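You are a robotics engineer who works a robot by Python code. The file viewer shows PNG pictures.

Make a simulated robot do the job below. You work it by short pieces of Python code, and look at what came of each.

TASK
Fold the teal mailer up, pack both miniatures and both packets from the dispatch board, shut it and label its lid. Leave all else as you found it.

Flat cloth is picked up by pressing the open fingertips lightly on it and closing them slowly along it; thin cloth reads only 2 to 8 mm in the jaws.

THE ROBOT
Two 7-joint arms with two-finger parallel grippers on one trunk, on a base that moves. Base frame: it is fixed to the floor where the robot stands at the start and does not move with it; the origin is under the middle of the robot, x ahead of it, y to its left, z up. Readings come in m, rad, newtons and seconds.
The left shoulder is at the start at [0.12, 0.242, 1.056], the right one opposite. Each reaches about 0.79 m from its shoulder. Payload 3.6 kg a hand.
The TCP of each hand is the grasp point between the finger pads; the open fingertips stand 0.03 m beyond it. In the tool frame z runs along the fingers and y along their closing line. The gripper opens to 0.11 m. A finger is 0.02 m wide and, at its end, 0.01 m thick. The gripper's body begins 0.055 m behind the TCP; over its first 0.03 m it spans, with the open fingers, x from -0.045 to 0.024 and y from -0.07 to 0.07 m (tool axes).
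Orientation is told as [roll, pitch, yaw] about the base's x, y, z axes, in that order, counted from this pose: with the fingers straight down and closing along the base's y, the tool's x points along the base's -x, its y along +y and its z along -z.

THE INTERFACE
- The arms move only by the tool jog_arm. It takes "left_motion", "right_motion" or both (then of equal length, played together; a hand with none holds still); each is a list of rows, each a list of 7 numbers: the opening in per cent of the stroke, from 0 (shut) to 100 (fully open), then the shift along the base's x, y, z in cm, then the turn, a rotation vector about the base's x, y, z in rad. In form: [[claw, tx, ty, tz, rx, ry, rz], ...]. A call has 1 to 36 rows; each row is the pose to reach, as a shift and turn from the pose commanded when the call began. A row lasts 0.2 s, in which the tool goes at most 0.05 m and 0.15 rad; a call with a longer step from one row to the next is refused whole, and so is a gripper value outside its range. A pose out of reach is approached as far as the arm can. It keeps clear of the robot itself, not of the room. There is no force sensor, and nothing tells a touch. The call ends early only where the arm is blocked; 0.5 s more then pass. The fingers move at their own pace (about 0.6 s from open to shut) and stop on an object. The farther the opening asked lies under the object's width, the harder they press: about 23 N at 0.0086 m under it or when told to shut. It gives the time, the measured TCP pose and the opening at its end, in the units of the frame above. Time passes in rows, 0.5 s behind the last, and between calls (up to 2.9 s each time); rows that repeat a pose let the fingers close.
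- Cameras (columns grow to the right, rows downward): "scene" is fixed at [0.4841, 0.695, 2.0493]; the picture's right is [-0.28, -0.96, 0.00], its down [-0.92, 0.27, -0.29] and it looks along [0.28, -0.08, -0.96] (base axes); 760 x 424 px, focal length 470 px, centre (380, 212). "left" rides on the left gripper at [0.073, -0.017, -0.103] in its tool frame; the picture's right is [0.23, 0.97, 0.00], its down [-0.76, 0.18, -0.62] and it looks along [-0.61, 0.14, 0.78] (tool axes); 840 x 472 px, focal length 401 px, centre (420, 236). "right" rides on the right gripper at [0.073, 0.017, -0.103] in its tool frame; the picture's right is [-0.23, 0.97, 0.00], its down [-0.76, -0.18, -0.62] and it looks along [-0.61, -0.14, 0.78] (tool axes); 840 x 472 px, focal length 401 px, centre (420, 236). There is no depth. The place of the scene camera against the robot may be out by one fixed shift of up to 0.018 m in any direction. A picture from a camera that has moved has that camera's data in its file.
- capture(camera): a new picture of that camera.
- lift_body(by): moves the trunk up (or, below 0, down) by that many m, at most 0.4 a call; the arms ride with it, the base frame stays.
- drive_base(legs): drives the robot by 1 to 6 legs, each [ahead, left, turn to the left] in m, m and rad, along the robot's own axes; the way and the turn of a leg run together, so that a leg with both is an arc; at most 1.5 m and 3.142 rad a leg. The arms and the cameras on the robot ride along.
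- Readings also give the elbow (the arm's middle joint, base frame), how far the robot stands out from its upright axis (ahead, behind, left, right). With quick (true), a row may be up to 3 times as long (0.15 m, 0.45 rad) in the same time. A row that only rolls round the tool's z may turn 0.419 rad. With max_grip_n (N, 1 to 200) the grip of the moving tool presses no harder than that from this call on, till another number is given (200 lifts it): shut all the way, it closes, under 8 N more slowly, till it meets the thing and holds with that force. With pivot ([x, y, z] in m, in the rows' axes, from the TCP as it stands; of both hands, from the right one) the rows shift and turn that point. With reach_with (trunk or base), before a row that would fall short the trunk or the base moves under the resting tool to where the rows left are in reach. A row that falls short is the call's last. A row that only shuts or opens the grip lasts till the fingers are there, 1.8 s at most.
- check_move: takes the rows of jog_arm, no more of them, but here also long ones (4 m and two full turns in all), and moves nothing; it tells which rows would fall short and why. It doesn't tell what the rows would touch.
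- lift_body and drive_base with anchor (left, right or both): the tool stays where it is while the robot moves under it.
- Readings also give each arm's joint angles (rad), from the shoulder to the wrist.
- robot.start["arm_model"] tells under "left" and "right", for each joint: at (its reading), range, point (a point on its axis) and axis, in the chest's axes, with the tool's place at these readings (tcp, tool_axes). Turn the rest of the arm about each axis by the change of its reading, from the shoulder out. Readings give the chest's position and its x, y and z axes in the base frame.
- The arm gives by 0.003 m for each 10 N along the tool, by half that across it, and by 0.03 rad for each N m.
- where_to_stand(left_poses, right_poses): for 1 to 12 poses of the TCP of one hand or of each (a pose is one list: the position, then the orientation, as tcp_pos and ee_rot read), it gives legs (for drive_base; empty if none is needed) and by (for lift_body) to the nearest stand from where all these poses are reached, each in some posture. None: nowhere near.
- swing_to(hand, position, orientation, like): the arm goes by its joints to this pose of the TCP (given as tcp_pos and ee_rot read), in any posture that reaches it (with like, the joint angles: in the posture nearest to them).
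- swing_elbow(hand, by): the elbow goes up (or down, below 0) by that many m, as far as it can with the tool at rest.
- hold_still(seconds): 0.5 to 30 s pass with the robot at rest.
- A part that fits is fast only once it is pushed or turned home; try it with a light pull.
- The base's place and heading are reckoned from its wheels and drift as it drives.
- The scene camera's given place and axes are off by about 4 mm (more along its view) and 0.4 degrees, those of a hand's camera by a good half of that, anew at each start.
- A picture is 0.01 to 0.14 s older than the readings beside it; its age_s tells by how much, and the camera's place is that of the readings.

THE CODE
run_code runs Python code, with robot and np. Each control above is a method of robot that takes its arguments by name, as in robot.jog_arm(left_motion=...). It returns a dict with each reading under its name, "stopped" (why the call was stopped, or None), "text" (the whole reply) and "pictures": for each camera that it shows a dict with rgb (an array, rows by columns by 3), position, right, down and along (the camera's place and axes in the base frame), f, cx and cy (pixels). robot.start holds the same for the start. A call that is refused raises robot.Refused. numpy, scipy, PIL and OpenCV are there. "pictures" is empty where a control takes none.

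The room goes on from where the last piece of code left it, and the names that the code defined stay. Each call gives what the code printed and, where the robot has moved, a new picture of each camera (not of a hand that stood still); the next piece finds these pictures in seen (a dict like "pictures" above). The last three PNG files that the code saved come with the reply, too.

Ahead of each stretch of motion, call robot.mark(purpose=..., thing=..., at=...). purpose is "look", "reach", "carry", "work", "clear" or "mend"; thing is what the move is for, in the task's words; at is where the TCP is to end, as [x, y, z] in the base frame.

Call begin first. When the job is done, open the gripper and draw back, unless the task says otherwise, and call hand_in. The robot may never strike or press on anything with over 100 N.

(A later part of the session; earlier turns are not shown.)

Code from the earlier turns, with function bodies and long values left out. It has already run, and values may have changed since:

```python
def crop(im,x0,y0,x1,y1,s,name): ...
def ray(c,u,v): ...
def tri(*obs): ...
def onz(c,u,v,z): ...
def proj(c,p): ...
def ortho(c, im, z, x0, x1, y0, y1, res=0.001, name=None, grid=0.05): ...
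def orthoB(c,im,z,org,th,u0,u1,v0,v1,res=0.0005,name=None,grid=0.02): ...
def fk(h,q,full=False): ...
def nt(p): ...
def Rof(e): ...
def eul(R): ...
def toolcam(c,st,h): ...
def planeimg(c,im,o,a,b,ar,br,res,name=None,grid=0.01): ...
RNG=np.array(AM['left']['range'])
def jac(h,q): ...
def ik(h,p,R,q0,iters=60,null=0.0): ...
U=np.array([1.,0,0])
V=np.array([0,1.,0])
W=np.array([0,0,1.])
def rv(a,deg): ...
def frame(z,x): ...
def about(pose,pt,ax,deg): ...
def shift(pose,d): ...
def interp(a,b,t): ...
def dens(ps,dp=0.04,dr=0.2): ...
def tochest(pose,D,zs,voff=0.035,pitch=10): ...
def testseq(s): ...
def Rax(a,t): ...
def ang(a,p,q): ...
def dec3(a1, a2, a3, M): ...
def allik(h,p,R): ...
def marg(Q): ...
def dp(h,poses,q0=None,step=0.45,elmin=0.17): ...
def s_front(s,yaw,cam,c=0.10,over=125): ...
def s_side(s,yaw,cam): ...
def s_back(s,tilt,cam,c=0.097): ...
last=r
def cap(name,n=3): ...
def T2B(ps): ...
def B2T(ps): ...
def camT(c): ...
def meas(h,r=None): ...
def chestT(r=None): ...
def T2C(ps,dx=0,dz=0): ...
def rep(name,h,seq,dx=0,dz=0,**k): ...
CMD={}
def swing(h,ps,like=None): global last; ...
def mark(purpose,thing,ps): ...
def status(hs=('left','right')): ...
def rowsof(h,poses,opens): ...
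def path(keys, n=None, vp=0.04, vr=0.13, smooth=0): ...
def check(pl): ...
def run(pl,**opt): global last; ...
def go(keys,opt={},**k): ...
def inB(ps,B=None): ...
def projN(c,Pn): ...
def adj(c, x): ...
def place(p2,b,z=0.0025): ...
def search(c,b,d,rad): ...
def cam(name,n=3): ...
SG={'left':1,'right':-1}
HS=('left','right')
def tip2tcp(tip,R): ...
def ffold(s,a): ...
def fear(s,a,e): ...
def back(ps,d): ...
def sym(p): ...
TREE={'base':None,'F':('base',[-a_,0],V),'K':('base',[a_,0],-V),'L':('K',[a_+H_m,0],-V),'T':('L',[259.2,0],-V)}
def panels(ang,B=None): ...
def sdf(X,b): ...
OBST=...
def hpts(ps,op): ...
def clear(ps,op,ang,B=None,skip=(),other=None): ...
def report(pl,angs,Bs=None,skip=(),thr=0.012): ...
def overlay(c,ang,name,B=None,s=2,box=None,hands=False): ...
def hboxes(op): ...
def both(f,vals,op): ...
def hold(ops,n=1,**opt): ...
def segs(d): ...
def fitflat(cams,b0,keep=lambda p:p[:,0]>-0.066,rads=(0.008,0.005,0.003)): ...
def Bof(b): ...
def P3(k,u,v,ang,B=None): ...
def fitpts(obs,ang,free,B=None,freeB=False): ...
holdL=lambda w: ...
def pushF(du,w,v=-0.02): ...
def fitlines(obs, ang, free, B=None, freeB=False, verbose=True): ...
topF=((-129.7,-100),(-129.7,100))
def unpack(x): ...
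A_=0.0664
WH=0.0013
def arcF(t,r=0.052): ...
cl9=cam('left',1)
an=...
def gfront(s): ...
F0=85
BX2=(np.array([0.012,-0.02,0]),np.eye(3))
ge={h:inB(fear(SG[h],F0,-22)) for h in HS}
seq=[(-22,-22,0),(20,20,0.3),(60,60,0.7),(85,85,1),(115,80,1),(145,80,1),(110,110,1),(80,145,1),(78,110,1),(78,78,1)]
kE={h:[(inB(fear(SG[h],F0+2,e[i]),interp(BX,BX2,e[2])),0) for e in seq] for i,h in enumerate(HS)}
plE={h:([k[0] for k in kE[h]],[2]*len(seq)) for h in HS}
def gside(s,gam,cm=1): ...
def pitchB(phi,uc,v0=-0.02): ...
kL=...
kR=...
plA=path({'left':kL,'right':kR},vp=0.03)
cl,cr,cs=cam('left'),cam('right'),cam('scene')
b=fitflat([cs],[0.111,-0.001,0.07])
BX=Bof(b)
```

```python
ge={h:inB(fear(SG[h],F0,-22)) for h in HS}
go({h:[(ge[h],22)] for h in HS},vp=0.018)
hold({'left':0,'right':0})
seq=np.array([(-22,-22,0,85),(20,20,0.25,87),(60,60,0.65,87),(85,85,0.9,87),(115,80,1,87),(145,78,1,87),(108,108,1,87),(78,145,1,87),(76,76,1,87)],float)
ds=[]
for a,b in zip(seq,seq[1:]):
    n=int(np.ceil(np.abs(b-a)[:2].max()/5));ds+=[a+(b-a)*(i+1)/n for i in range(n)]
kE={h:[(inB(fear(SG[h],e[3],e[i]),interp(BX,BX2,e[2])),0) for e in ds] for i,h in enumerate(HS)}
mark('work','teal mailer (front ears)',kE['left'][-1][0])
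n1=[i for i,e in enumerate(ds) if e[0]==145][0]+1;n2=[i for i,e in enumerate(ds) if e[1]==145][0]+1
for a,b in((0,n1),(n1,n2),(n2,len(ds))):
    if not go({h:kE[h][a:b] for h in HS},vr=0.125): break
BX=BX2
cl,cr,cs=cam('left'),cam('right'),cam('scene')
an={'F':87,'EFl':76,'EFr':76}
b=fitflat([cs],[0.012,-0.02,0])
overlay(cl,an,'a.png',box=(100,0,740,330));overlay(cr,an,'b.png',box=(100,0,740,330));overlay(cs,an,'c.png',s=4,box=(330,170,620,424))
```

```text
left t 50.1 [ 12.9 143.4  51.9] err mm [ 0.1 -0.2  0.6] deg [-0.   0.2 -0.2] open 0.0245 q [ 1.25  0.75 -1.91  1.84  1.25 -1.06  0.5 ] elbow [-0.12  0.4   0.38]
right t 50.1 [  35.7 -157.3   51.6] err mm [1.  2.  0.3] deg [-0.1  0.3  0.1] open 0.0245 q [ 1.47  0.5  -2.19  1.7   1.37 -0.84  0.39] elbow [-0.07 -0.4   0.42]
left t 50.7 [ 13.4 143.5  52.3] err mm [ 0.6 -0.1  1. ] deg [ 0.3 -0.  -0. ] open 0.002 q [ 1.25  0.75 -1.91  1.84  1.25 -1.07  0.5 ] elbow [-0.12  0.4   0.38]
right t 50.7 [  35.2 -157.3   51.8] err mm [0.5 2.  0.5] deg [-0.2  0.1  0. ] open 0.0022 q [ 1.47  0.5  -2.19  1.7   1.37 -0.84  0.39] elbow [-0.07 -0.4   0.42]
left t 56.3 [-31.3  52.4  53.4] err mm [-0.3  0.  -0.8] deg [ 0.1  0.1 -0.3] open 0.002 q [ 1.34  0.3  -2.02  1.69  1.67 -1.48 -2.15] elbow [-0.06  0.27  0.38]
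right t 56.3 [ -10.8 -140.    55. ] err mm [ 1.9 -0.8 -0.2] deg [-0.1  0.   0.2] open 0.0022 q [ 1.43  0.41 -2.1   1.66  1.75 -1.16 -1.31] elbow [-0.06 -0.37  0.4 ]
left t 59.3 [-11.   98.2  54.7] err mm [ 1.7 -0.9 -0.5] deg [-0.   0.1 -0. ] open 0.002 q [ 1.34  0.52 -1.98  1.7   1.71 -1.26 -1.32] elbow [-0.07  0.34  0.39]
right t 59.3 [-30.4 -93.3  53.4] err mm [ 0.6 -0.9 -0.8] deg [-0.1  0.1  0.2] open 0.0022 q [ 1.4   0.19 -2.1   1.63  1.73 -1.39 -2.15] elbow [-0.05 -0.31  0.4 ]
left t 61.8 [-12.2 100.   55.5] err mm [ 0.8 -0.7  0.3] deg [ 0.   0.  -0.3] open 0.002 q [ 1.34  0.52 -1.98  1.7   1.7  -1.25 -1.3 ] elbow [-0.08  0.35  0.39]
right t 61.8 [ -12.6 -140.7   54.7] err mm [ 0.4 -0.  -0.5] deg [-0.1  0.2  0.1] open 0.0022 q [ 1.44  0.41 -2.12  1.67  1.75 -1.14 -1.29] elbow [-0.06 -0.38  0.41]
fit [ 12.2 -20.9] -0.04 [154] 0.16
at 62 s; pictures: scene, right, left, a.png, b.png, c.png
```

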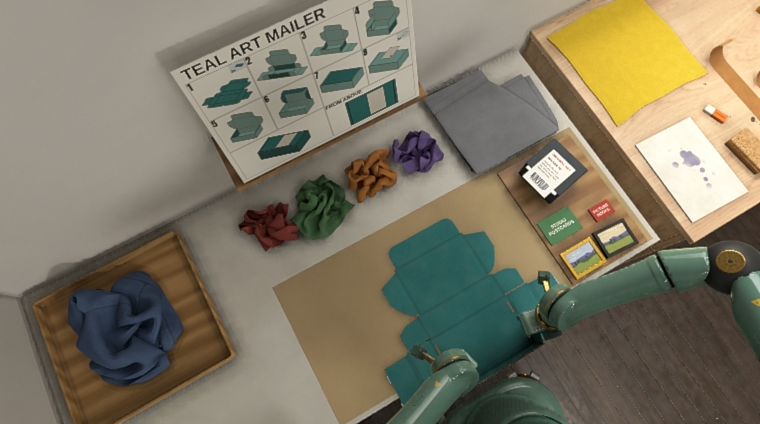

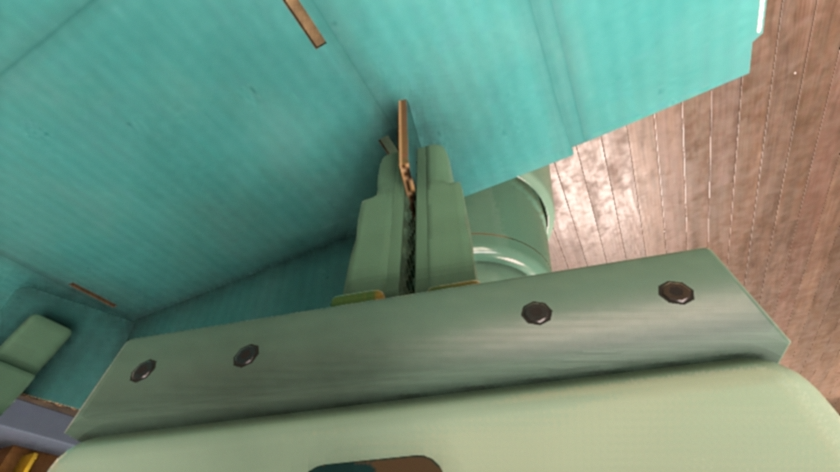

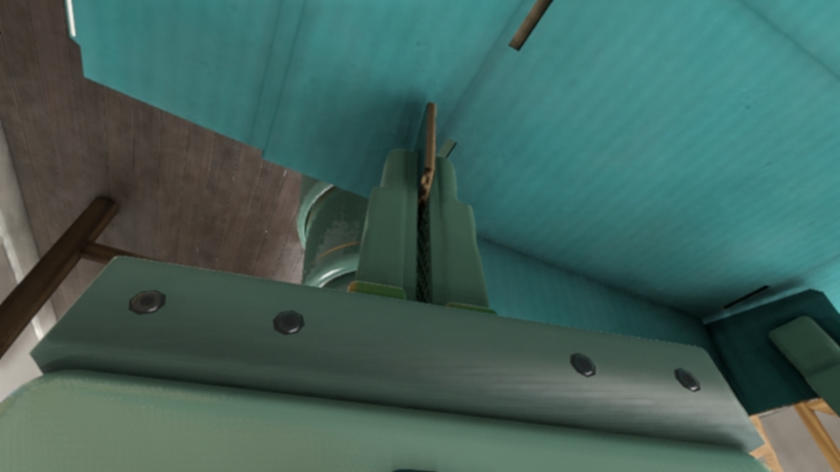

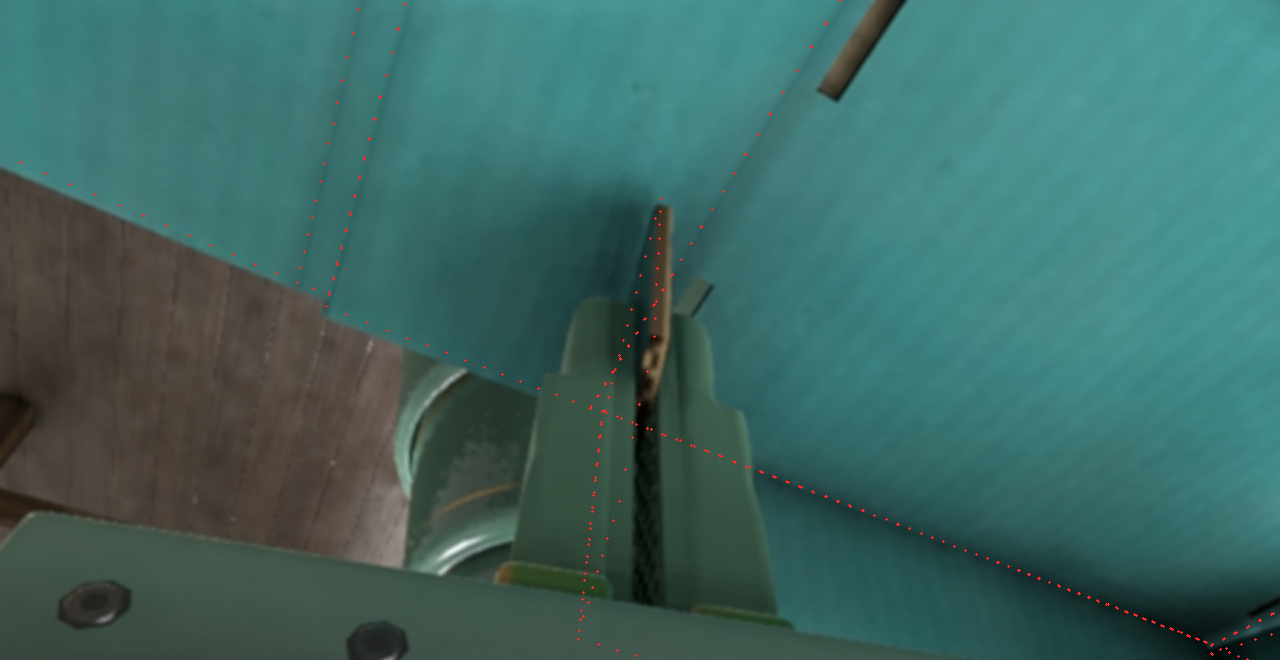

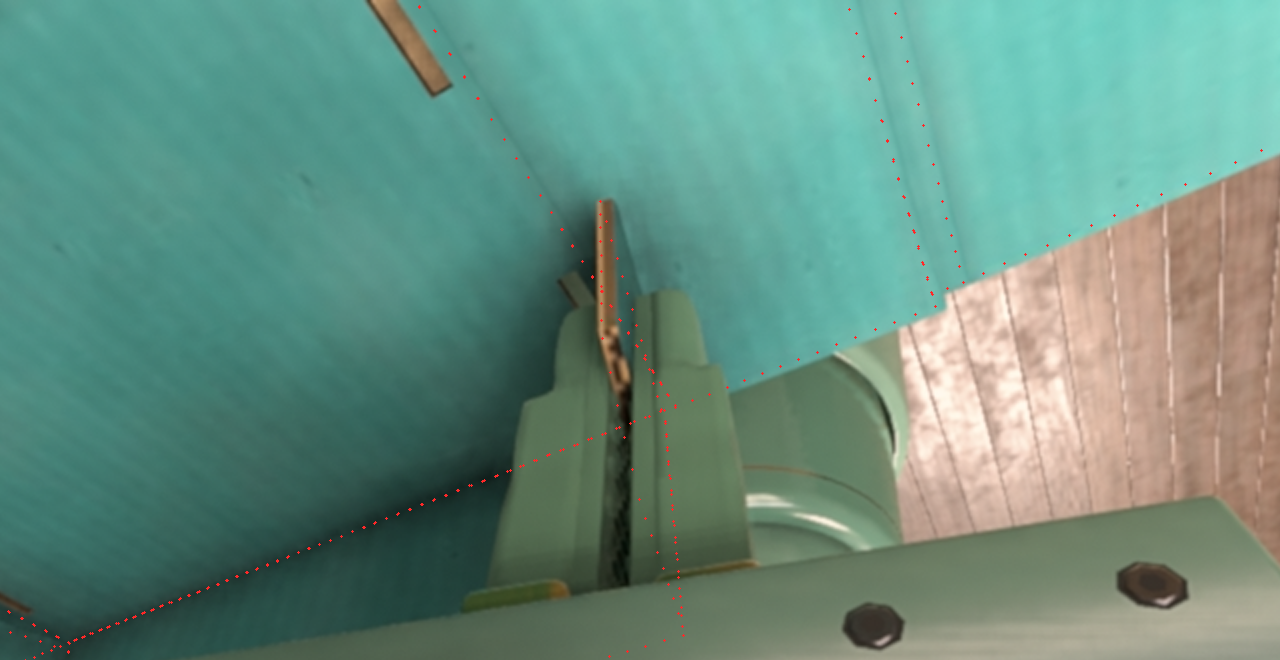

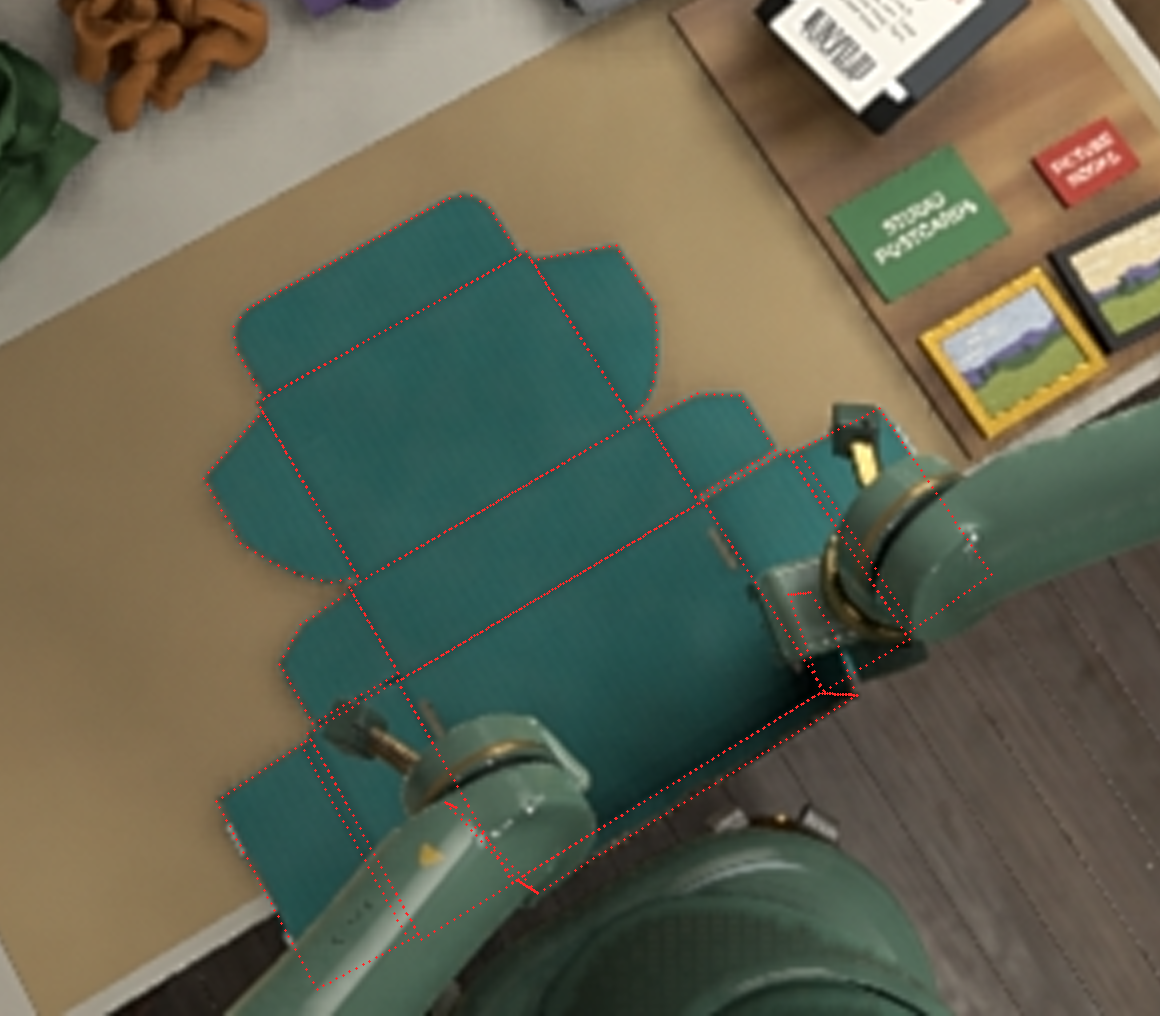

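```python
BX=Bof(b)
VS=0.1759;SPW=0.0067;VB=0.1126
TREE.update({k+n:(p,[0,s*v],s*U) for s,n in((1,'l'),(-1,'r')) for k,p,v in(('O','base',112.6),('S','O'+n,175.9),('I','S'+n,182.6))})
def gpre(s,gam,psi,cm=1):
    g=gside(s,gam,cm);g=about(g,[0,s*(VS+SPW),WH],U,s*psi/2);return about(g,[0,s*VS,WH],U,s*psi/2)
def seqC(h,gam,phimax=142,cm=1):
    s=SG[h];g=gside(s,gam,cm)
    up=[shift(CMD[h],[0,0,0.05]),(np.array([-0.09,-0.02+s*0.22,0.09]),rv(V,45)@g[1]),inB(back(g,0.055))]
    pt=[inB(g,pitchB(p,u)) for p,u in((0,.078),(30,.078),(60,.07),(90,.03),(120,-.02),(phimax,-.03),(120,-.02),(90,.03),(60,.07),(30,.078),(0,.078))]
    pf=[inB(gpre(s,gam,p,cm),(np.array([c,v,0]),np.eye(3))) for p,c,v in((30,.012,-.02),(60,.012,-.02),(90,.02,-.015),(130,.03,-.01),(90,.06,0),(65,.085,0))]
    return up,pt,pf
for dx,dz in((0.04,0),(0.04,-0.03),(0.07,0),(0.015,-0.05)):
  for gam in(35,42):
    for h in HS:
        up,pt,pf=seqC(h,gam);rep('dx%.2f dz%.2f g%d'%(dx,dz,gam),h,[CMD[h]]+up+pt+pf,dx,dz,q0=np.array(last[h+'_joint angles']))
for gam in (35,42):
    pl={}
    for h in HS:
        up,pt,pf=seqC(h,gam);g=gside(SG[h],gam)
        sq=up+pt[:4]+[inB(g,pitchB(p,u)) for p,u in((105,0),(115,-.02),(125,-.03),(130,-.03),(135,-.03),(140,-.03))];pl[h]=(sq,[30]*len(sq))
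    check(pl)
```

```text
dx0.04 dz0.00 g35 left margin 0.23 [ 1.3  0.6 -2.   1.9  1.6 -1.3 -1.2] [-0.2  0.6 -0.5  1.9 -0.1 -0.5 -1.7] elbow [-0.42  0.28  0.18] [-0.05  0.49  0.39]
dx0.04 dz0.00 g35 right margin 0.22 [ 1.4  0.4 -2.2  1.8  1.6 -1.1 -1.1] [-0.1  0.5 -0.6  1.9 -0.2 -0.7 -1.6] elbow [-0.42 -0.53  0.17] [-0.02 -0.33  0.41]
dx0.04 dz0.00 g42 left margin 0.28 [ 1.3  0.6 -2.   1.9  1.6 -1.3 -1.2] [-0.2  0.7 -0.5  2.   0.2 -0.6 -1.9] elbow [-0.42  0.26  0.18] [-0.05  0.5   0.4 ]
dx0.04 dz0.00 g42 right margin 0.27 [ 1.4  0.4 -2.2  1.8  1.6 -1.1 -1.1] [-0.1  0.6 -0.6  2.   0.1 -0.8 -1.8] elbow [-0.41 -0.55  0.17] [-0.02 -0.3   0.41]
dx0.04 dz-0.03 g35 left margin 0.14 [ 1.4  0.6 -2.   1.9  1.7 -1.3 -1.1] [-0.1  0.8 -0.6  2.  -0.2 -0.6 -1.4] elbow [-0.37  0.33  0.16] [-0.04  0.51  0.44]
dx0.04 dz-0.03 g35 right margin 0.13 [ 1.5  0.4 -2.2  1.9  1.7 -1.1 -1.1] [-0.   0.7 -0.8  2.  -0.2 -0.8 -1.4] elbow [-0.38 -0.57  0.15] [-0.02 -0.35  0.42]
dx0.04 dz-0.03 g42 left margin 0.19 [ 1.4  0.6 -2.   1.9  1.7 -1.3 -1.1] [ 0.   0.9 -0.8  2.1  0.1 -0.7 -1.4] elbow [-0.43  0.3   0.17] [-0.04  0.5   0.37]
dx0.04 dz-0.03 g42 right margin 0.18 [ 1.5  0.4 -2.2  1.9  1.7 -1.1 -1.1] [-0.1  0.6 -0.6  2.1  0.2 -0.9 -1.8] elbow [-0.45 -0.57  0.14] [-0.02 -0.31  0.4 ]
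dx0.07 dz0.00 g35 left margin 0.17 [ 1.3  0.6 -2.1  2.   1.5 -1.2 -1. ] [-0.3  0.8 -0.6  2.  -0.4 -0.6 -1.4] elbow [-0.35  0.32  0.19] [-0.01  0.51  0.44]
dx0.07 dz0.00 g35 right margin 0.16 [ 1.4  0.4 -2.2  1.9  1.5 -1.1 -1. ] [-0.1  0.7 -0.8  2.  -0.4 -0.8 -1.3] elbow [-0.37 -0.57  0.18] [ 0.   -0.35  0.44]
dx0.07 dz0.00 g42 left margin 0.21 [ 1.3  0.6 -2.   2.   1.5 -1.3 -1.1] [-0.1  0.9 -0.8  2.  -0.2 -0.6 -1.3] elbow [-0.41  0.31  0.19] [-0.02  0.5   0.39]
dx0.07 dz0.00 g42 right margin 0.20 [ 1.4  0.4 -2.2  1.9  1.5 -1.1 -1. ] [-0.2  0.6 -0.6  2.   0.  -0.7 -1.8] elbow [-0.39 -0.56  0.18] [ 0.   -0.3   0.41]
dx0.01 dz-0.05 g35 left margin 0.14 [ 1.4  0.6 -2.   1.9  1.8 -1.3 -1.2] [-0.   0.9 -0.7  2.  -0.1 -0.7 -1.4] elbow [-0.47  0.28  0.15] [-0.06  0.5   0.37]
dx0.01 dz-0.05 g35 right margin 0.12 [ 1.5  0.5 -2.1  1.8  1.8 -1.2 -1.2] [ 0.1  0.7 -0.9  2.  -0.1 -0.9 -1.3] elbow [-0.39 -0.58  0.13] [-0.05 -0.36  0.41]
dx0.01 dz-0.05 g42 left margin 0.20 [ 1.4  0.6 -2.   1.9  1.8 -1.3 -1.2] [-0.1  0.7 -0.4  2.1  0.5 -0.8 -2. ] elbow [-0.44  0.28  0.13] [-0.06  0.51  0.38]
dx0.01 dz-0.05 g42 right margin 0.18 [ 1.5  0.5 -2.1  1.8  1.8 -1.2 -1.2] [-0.   0.6 -0.5  2.1  0.3 -0.9 -1.9] elbow [-0.44 -0.57  0.12] [-0.05 -0.31  0.39]
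left hand would fall short: row 13 (row 13: the arm is stretched; short by 0.005 m and 0.035 rad; the last pose is in reach with the trunk moved by -0.1 m; with reach_with the robot looks for a place from which the rows are in reach)
right hand would fall short: row 13 (row 13: the arm is stretched; short by 0.004 m and 0.035 rad; the last pose is in reach with the trunk moved by -0.1 m; with reach_with the robot looks for a place from which the rows are in reach)
left hand would fall short: row 13 (row 13: the arm is stretched; short by 0.004 m and 0.035 rad; the last pose is in reach with the trunk moved by -0.1 m; with reach_with the robot looks for a place from which the rows are in reach)
right hand would fall short: row 13 (row 13: the arm is stretched; short by 0.003 m and 0.035 rad; the last pose is in reach with the trunk moved by -0.1 m; with reach_with the robot looks for a place from which the rows are in reach)
at 62 s; pictures: scene
```

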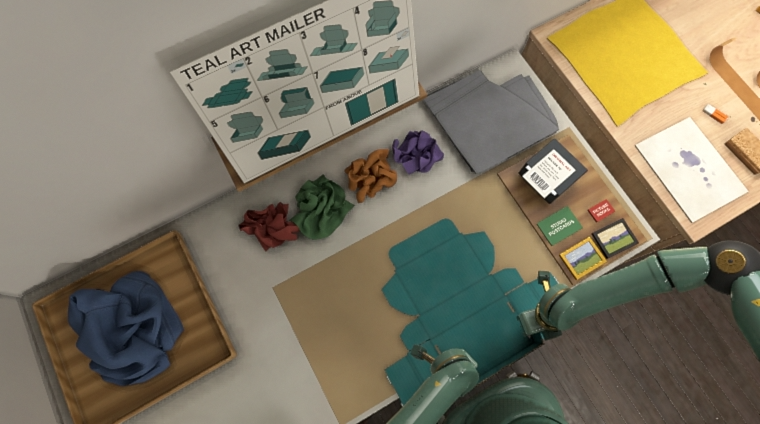

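```python
def emu(h,poses,dx=0,dz=0,q=None,dy=0):
    q=np.array(last[h+'_joint angles'] if q is None else q,float);pc,Rc=chestT();pc=pc+[dx,dy,dz];out=[]
    for ps in dens(poses,0.02,0.08):
        q,e,el=ik(h,Rc.T@(ps[0]-pc),Rc.T@ps[1],q,12,0.02)
        pts=fk(h,q,True)[2]@Rc.T+pc;out.append((q.copy(),e,pts[3],pts[5]))
    return out
def armclear(o):
    w={}
    for i,(q,e,el,wr) in enumerate(o):
        X=wr+(el-wr)*np.linspace(0,1,15)[:,None];rad=np.linspace(0.036,0.045,15)
        for k in('racks','blue','disp','board','table'):
            d=(sdf(X,OBST[k])-rad).min()
            if k not in w or d<w[k][0]: w[k]=(round(float(d),3),i)
    return w
for gam in(20,25,30):
    h='left';up,pt,pf=seqC(h,gam);o=emu(h,[CMD[h]]+up+pt+pf,0.05)
    print(gam,'err',round(max(x[1] for x in o),4),'marg',marg(np.array([x[0] for x in o])).min().round(2),armclear(o),len(o))
    rep('dp',h,[CMD[h]]+up+pt+pf,0.05,0,q0=np.array(last[h+'_joint angles']))
for gam in(25,35):
    h='right';up,pt,pf=seqC(h,gam);o=emu(h,[CMD[h]]+up+pt+pf,0.05)
    print(gam,'err',round(max(x[1] for x in o),4),'marg',marg(np.array([x[0] for x in o])).min().round(2),armclear(o),len(o))
```

```text
20 err 0.0025 marg 0.0 {'racks': (0.015, 31), 'blue': (0.052, 31), 'disp': (0.476, 0), 'board': (0.424, 130), 'table': (0.136, 145)} 146
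dp left margin 0.12 [ 1.3  0.6 -2.   1.9  1.6 -1.2 -1.1] [ 0.5  0.9 -1.6  1.8 -0.7 -1.3 -0.2] elbow [-0.28  0.3   0.22] [-0.03  0.5   0.42]
25 err 0.027 marg 0.0 {'racks': (0.004, 31), 'blue': (0.035, 31), 'disp': (0.476, 0), 'board': (0.424, 0), 'table': (0.14, 145)} 146
dp left margin 0.15 [ 1.3  0.6 -2.   1.9  1.6 -1.2 -1.1] [ 0.5  0.9 -1.6  1.9 -0.6 -1.2 -0.3] elbow [-0.27  0.31  0.22] [-0.03  0.5   0.43]
30 err 0.0058 marg 0.0 {'racks': (-0.005, 31), 'blue': (0.017, 31), 'disp': (0.476, 0), 'board': (0.401, 130), 'table': (0.138, 67)} 146
dp left margin 0.18 [ 1.3  0.6 -2.   1.9  1.6 -1.2 -1.1] [-0.3  0.7 -0.5  1.9 -0.5 -0.5 -1.3] elbow [-0.39  0.31  0.19] [-0.03  0.51  0.43]
25 err 0.004 marg 0.0 {'racks': (0.484, 130), 'blue': (0.468, 130), 'disp': (0.048, 67), 'board': (0.115, 67), 'table': (0.14, 145)} 146
35 err 0.1765 marg 0.0 {'racks': (0.524, 142), 'blue': (0.53, 143), 'disp': (0.041, 67), 'board': (0.103, 67), 'table': (0.131, 67)} 146
at 62 s; pictures: none, as the robot has not moved
```

```python
for dx,dy in((0.05,-0.04),(0.06,-0.03),(0.05,0)):
  for h,gam in(('left',18),('left',22),('right',22)):
    up,pt,pf=seqC(h,gam);o=emu(h,[CMD[h]]+up+pt+pf,dx,dy=dy);Q=np.array([x[0] for x in o]);E=np.array([x[1] for x in o])
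    print(dx,dy,h,gam,'err',E.max().round(4),np.where(E>0.002)[0],[(i,int(np.minimum(q-RNG[:,0],RNG[:,1]-q).argmin())+1) for i,q in enumerate(Q) if marg(q)<0.01][::3],armclear(o)['racks'])
```

```text
0.05 -0.04 left 18 err 0.0041 [68] [(68, 5)] (0.035, 32)
0.05 -0.04 left 22 err 0.0063 [67] [(66, 5)] (0.026, 31)
0.05 -0.04 right 22 err 0.0003 [] [(67, 5)] (0.49, 130)
0.06 -0.03 left 18 err 0.0023 [68] [(68, 5)] (0.031, 32)
0.06 -0.03 left 22 err 0.0057 [67] [(67, 5)] (0.022, 31)
0.06 -0.03 right 22 err 0.0 [] [(67, 5)] (0.49, 130)
0.05 0 left 18 err 0.0013 [] [(68, 5)] (0.019, 32)
0.05 0 left 22 err 0.0036 [67] [(67, 5)] (0.011, 31)
0.05 0 right 22 err 0.0027 [67] [(67, 5)] (0.49, 130)
at 62 s; pictures: none, as the robot has not moved
```

```python
mark('clear','teal mailer (front ears)',shift(CMD['left'],[0,0,0.05]))
p0={h:CMD[h] for h in HS}
run({h:([p0[h],p0[h]]+[shift(p0[h],[0,0,z]) for z in(0.008,0.025,0.042,0.052)],[12,24,24,24,24,24]) for h in HS})
mark('reach','teal mailer (side flaps)',inB(gside(1,20)))
last=robot.drive_base(legs=[[0.055,-0.035,0.0]],anchor='both');print(last['text']);status()
cl,cr,cs=cam('left'),cam('right'),cam('scene')
bS=fitflat([cs],[0.012,-0.02,0]);bL=fitflat([cl],bS);bR=fitflat([cr],bS)
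BX=Bof(bS)
overlay(cl,an,'a.png');overlay(cr,an,'b.png')
```

```text
left t 63.9 [-11.6 101.2 108.2] err mm [1.4 0.5 1. ] deg [-0.1  0.1  0.4] open 0.0261 q [ 1.46  0.57 -1.96  1.83  1.8  -1.34 -1.22] elbow [-0.07  0.36  0.42]
right t 63.9 [ -11.4 -142.1  106.6] err mm [ 1.6 -1.4 -0.6] deg [ 0.   0.1 -0.1] open 0.0263 q [ 1.55  0.45 -2.09  1.79  1.84 -1.21 -1.23] elbow [-0.06 -0.39  0.45]
time_s: 66.0
left_tcp_pos: [0.3943, 0.5527, 0.9475]
left_ee_rot: [0.014, -0.125, -2.666]
left_opening: 0.0261
left_joint angles: [1.447, 0.73, -2.016, 2.061, 1.669, -1.33, -1.122]
left_elbow: [0.3026, 0.7968, 1.2629]
right_tcp_pos: [0.448, 0.317, 0.9474]
right_ee_rot: [-0.012, -0.126, 3.13]
right_opening: 0.0263
right_joint angles: [1.545, 0.37, -2.117, 1.936, 1.731, -1.201, -0.977]
right_elbow: [0.5254, 0.0709, 1.2837]
trunk travel left (down, up): [-0.435, 0.328]
robot x, y, heading: [0.1226, 0.3164, 0.225]
stands out: [0.427, 0.316, 0.502, 0.4]
chest position: [0.1393, 0.3232, 1.3207]
chest axes: [[0.9734, 0.2227, -0.0542], [-0.223, 0.9748, -0.0003], [0.0528, 0.0124, 0.9985]]
left t 66.0 [-11.7 101.3 107.5] err mm [1.3 0.6 0.3] deg [-0.1  0.1  0.4] open 0.0261 q [ 1.45  0.73 -2.02  2.06  1.67 -1.33 -1.12] elbow [-0.05  0.36  0.42]
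right t 66.0 [ -12.4 -140.5  107.4] err mm [0.6 0.3 0.2] deg [-0.   0.1  0.2] open 0.0263 q [ 1.54  0.37 -2.12  1.94  1.73 -1.2  -0.98] elbow [ 0.01 -0.4   0.44]
fit [ 12.2 -20.8] -0.08 [159] 0.15
fit [ 10.7 -19.2] 0.25 [27] 1.07
fit [ 13.4 -22.1] -0.33 [22] 1.27
at 66 s; pictures: scene, right, left, a.png, b.png
```

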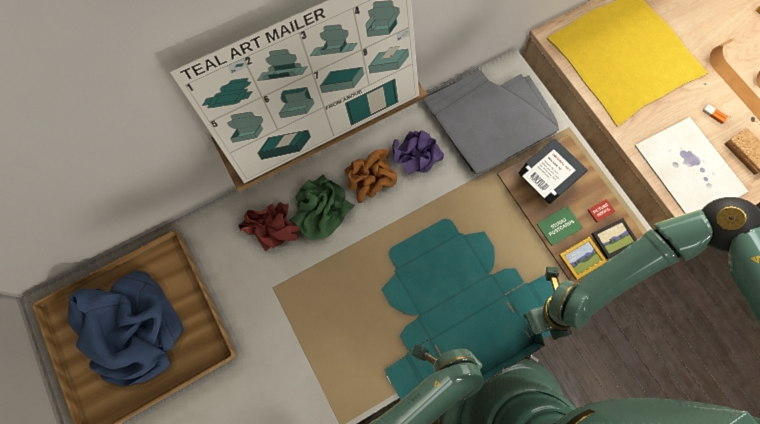

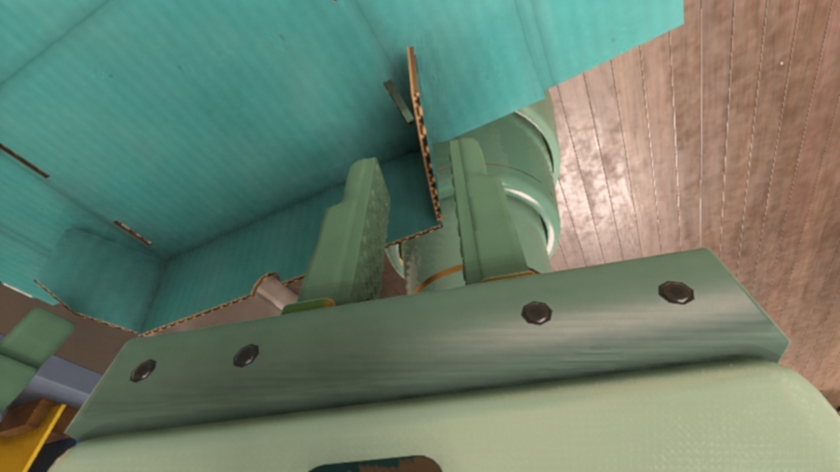

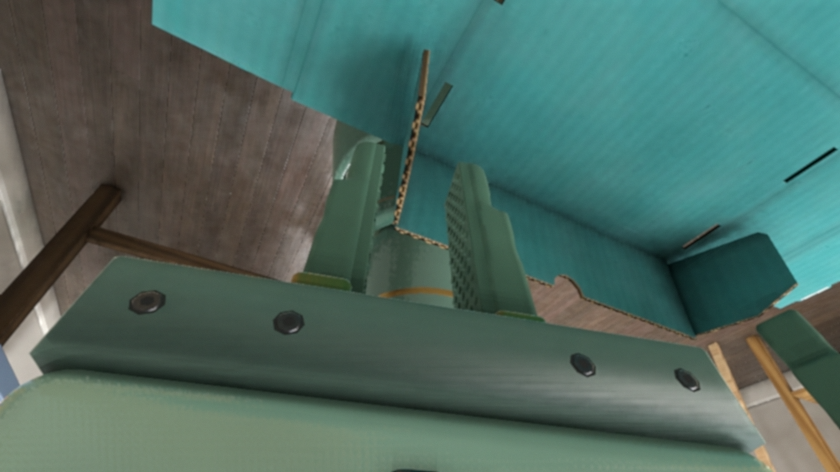

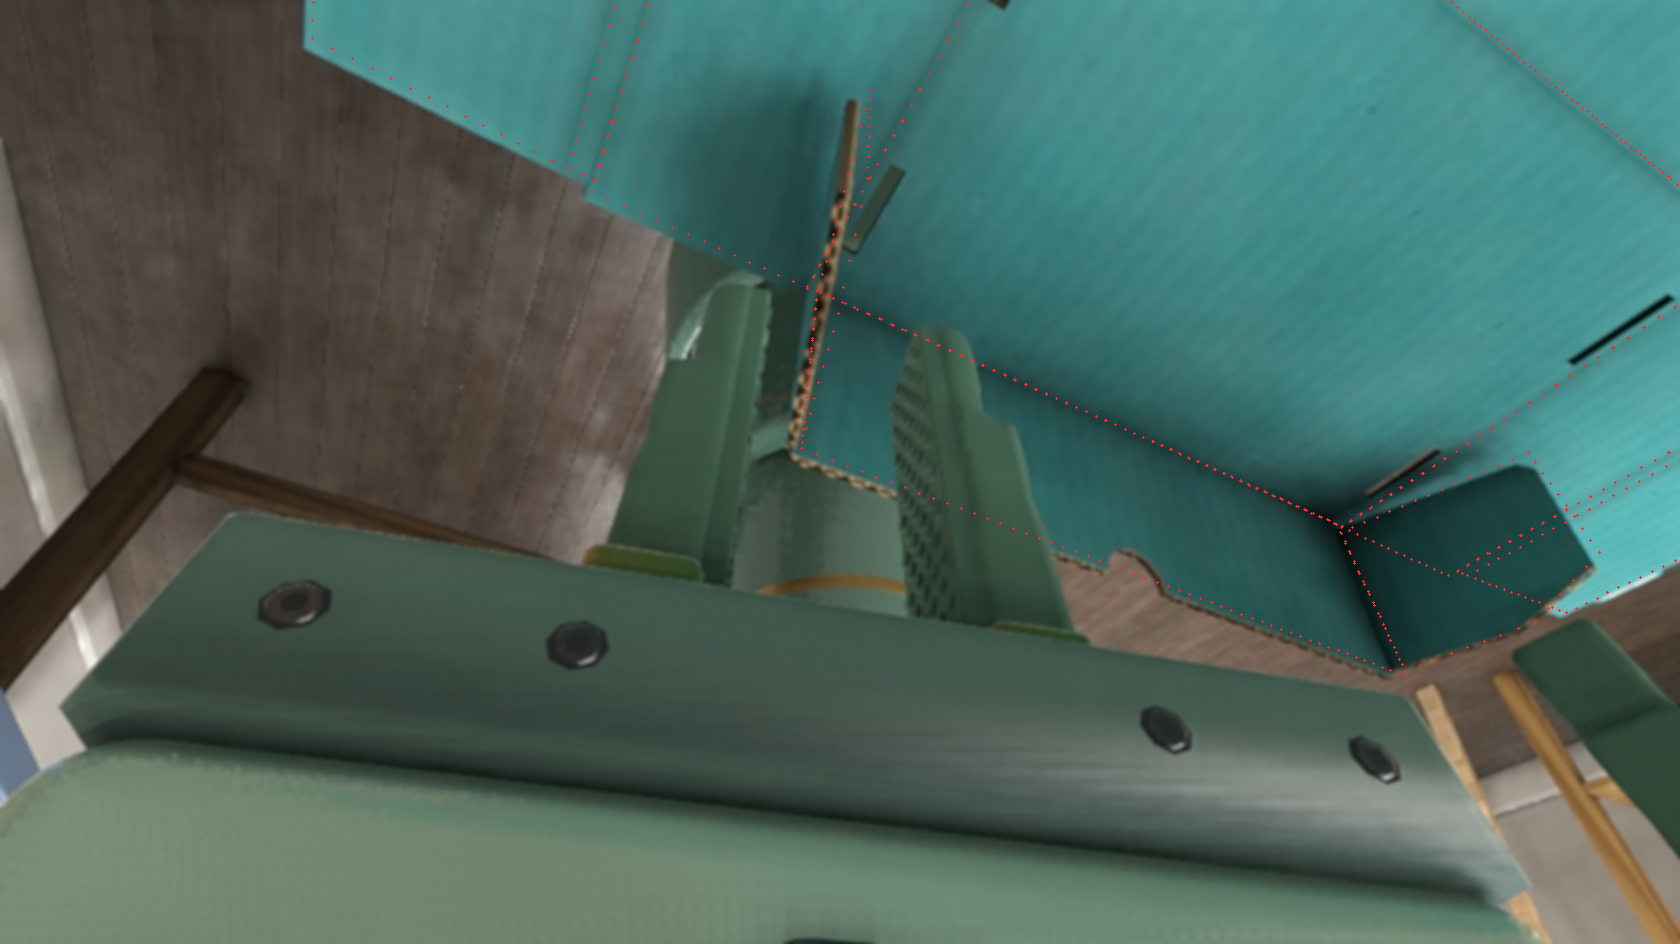

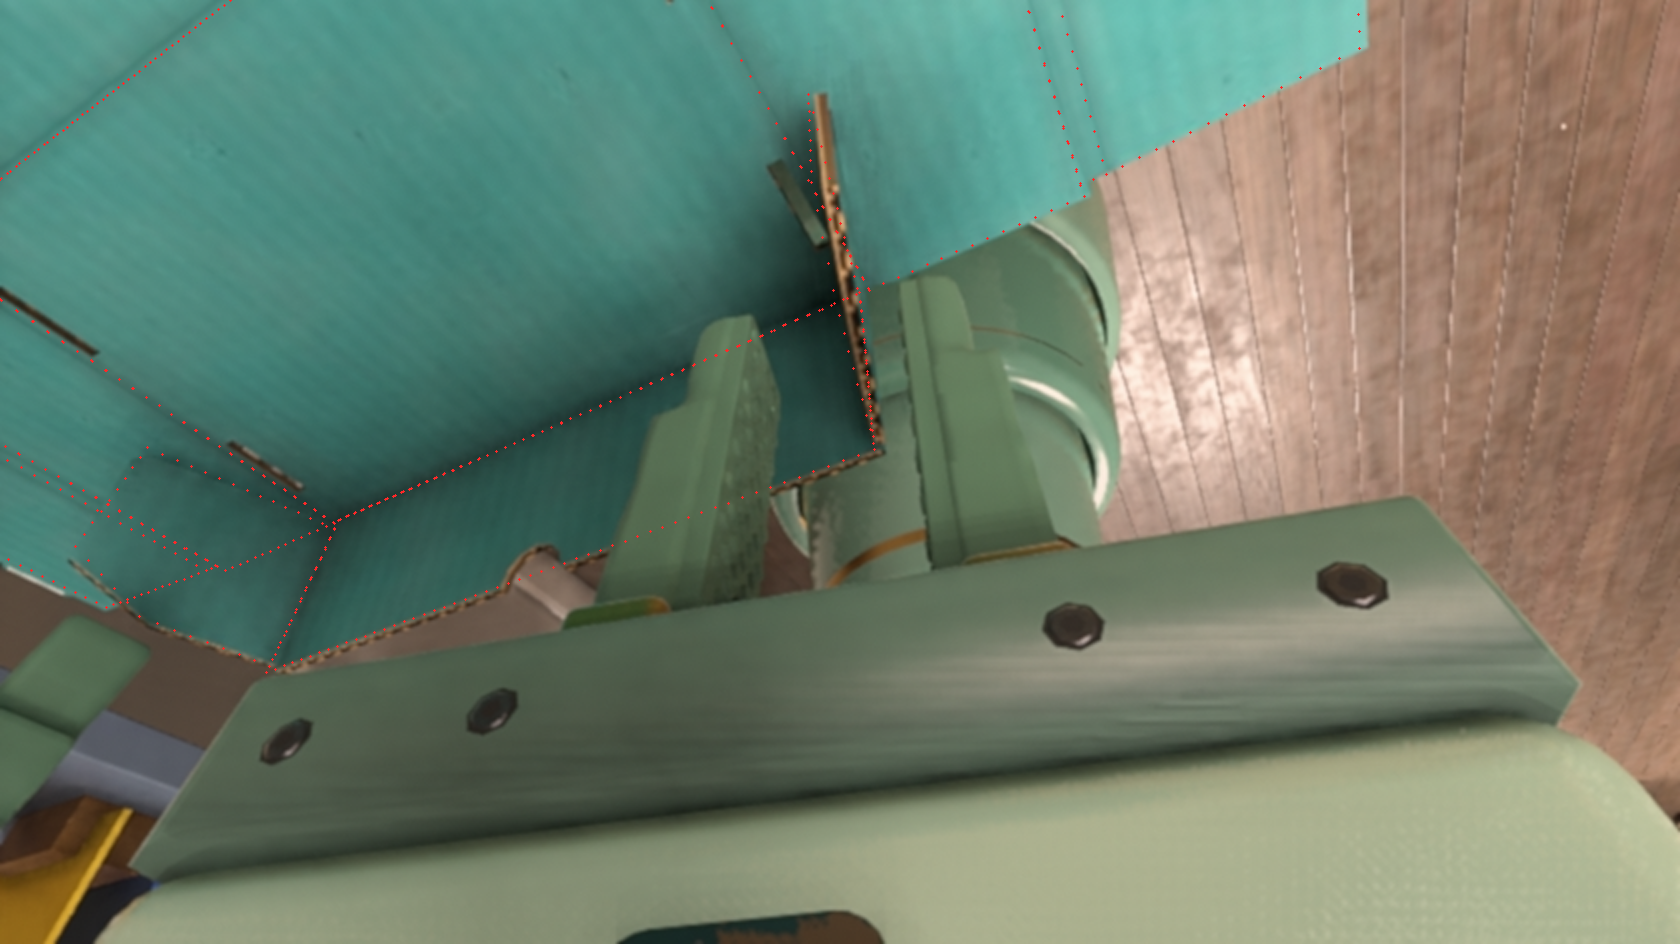

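```python
an={'F':85,'EFl':74,'EFr':74}
def gside(s,gam,cm=1): return tip2tcp([-0.021,s*0.210,WH],frame(rv(W,-s*gam)@U,cm*s*V))
GAM=20
def pitchB(phi,uc,v0=-0.0208): return about((np.array([uc-A_,v0,0]),np.eye(3)),[uc,0,WH],V,phi)
kA={}
for h in HS:
    s=SG[h];g=gside(s,GAM)
    kA[h]=[((np.array([-0.04,-0.02+s*0.18,0.11]),interp(CMD[h],(0*U,rv(V,70)@g[1]),0.7)[1]),26),((np.array([-0.09,-0.02+s*0.225,0.065]),rv(V,35)@g[1]),26),(inB(back(g,0.055)),26)]
plA=path(kA);report(plA,an)
for tail in ([(135,-.02),(140,-.025),(144,-.025)],[(135,-.0),(140,-.0),(144,0)]):
    pl={}
    for h in HS:
        g=gside(SG[h],GAM)
        sq=[k[0] for k in kA[h]]+[inB(g,pitchB(p,u)) for p,u in[(0,.0786),(30,.0786),(60,.07),(90,.04),(115,0.0)]+tail+[(115,0),(90,.04),(60,.07),(30,.078),(0,.078)]];pl[h]=(sq,[30]*len(sq))
    check(pl)
```

```text
left 19 {'Il': (11.2, 'tip-', 16)}
right 19 {'Ir': (11.0, 'tip+', 16)}
every row is in reach
left hand would fall short: row 11 (row 11: joint 5 at its end (1 is at the shoulder); short by 0.007 m and 0.052 rad; another posture of the arm reaches the last pose; with reach_with the robot looks for a place from which the rows are in reach)
right hand would fall short: row 11 (row 11: joint 5 at its end (1 is at the shoulder); short by 0.005 m and 0.035 rad; another posture of the arm reaches the last pose; with reach_with the robot looks for a place from which the rows are in reach)
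at 66 s; pictures: scene
```

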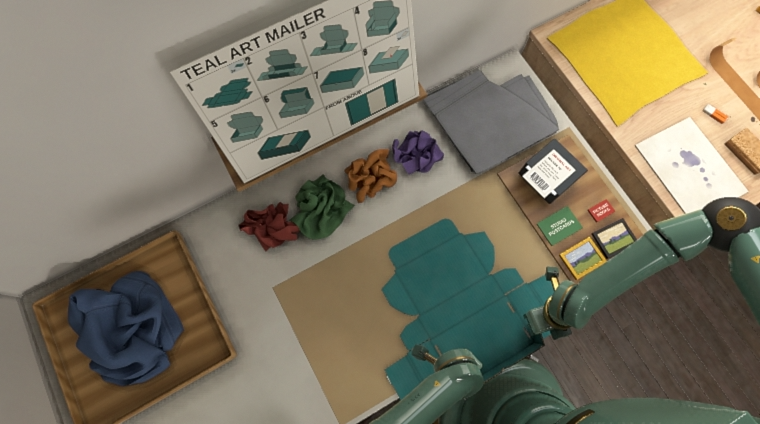

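```python
run(plA)
def realarm(h):
    pc,Rc=chestT();pts=fk(h,last[h+'_joint angles'],True)[2]@Rc.T+pc;return armclear([(0,0,pts[3],pts[5])])
print(realarm('left'))
cl,cr,cs=cam('left'),cam('right'),cam('scene')
overlay(cl,an,'a.png',box=(100,0,740,330));overlay(cr,an,'b.png',box=(100,0,740,330));overlay(cs,an,'c.png',s=4,box=(330,170,620,424))
```

```text
left t 70.4 [-88.6 217.3   1.5] err mm [-0.2 -1.2  0.2] deg [-0.4 -0.1  0.1] open 0.0282 q [ 0.16  0.9  -1.65  1.43 -1.31 -1.66  1.58] elbow [-0.27  0.4   0.26]
right t 70.4 [ -88.3 -258.7    2.7] err mm [0.7 1.  1.4] deg [-0.4 -0.2  0.2] open 0.0283 q [ 0.28  0.73 -1.83  1.5  -1.14 -1.71  1.36] elbow [-0.25 -0.5   0.23]
{'racks': (0.026, 0), 'blue': (0.051, 0), 'disp': (0.752, 0), 'board': (0.61, 0), 'table': (0.232, 0)}
at 70 s; pictures: scene, right, left, a.png, b.png, c.png
```

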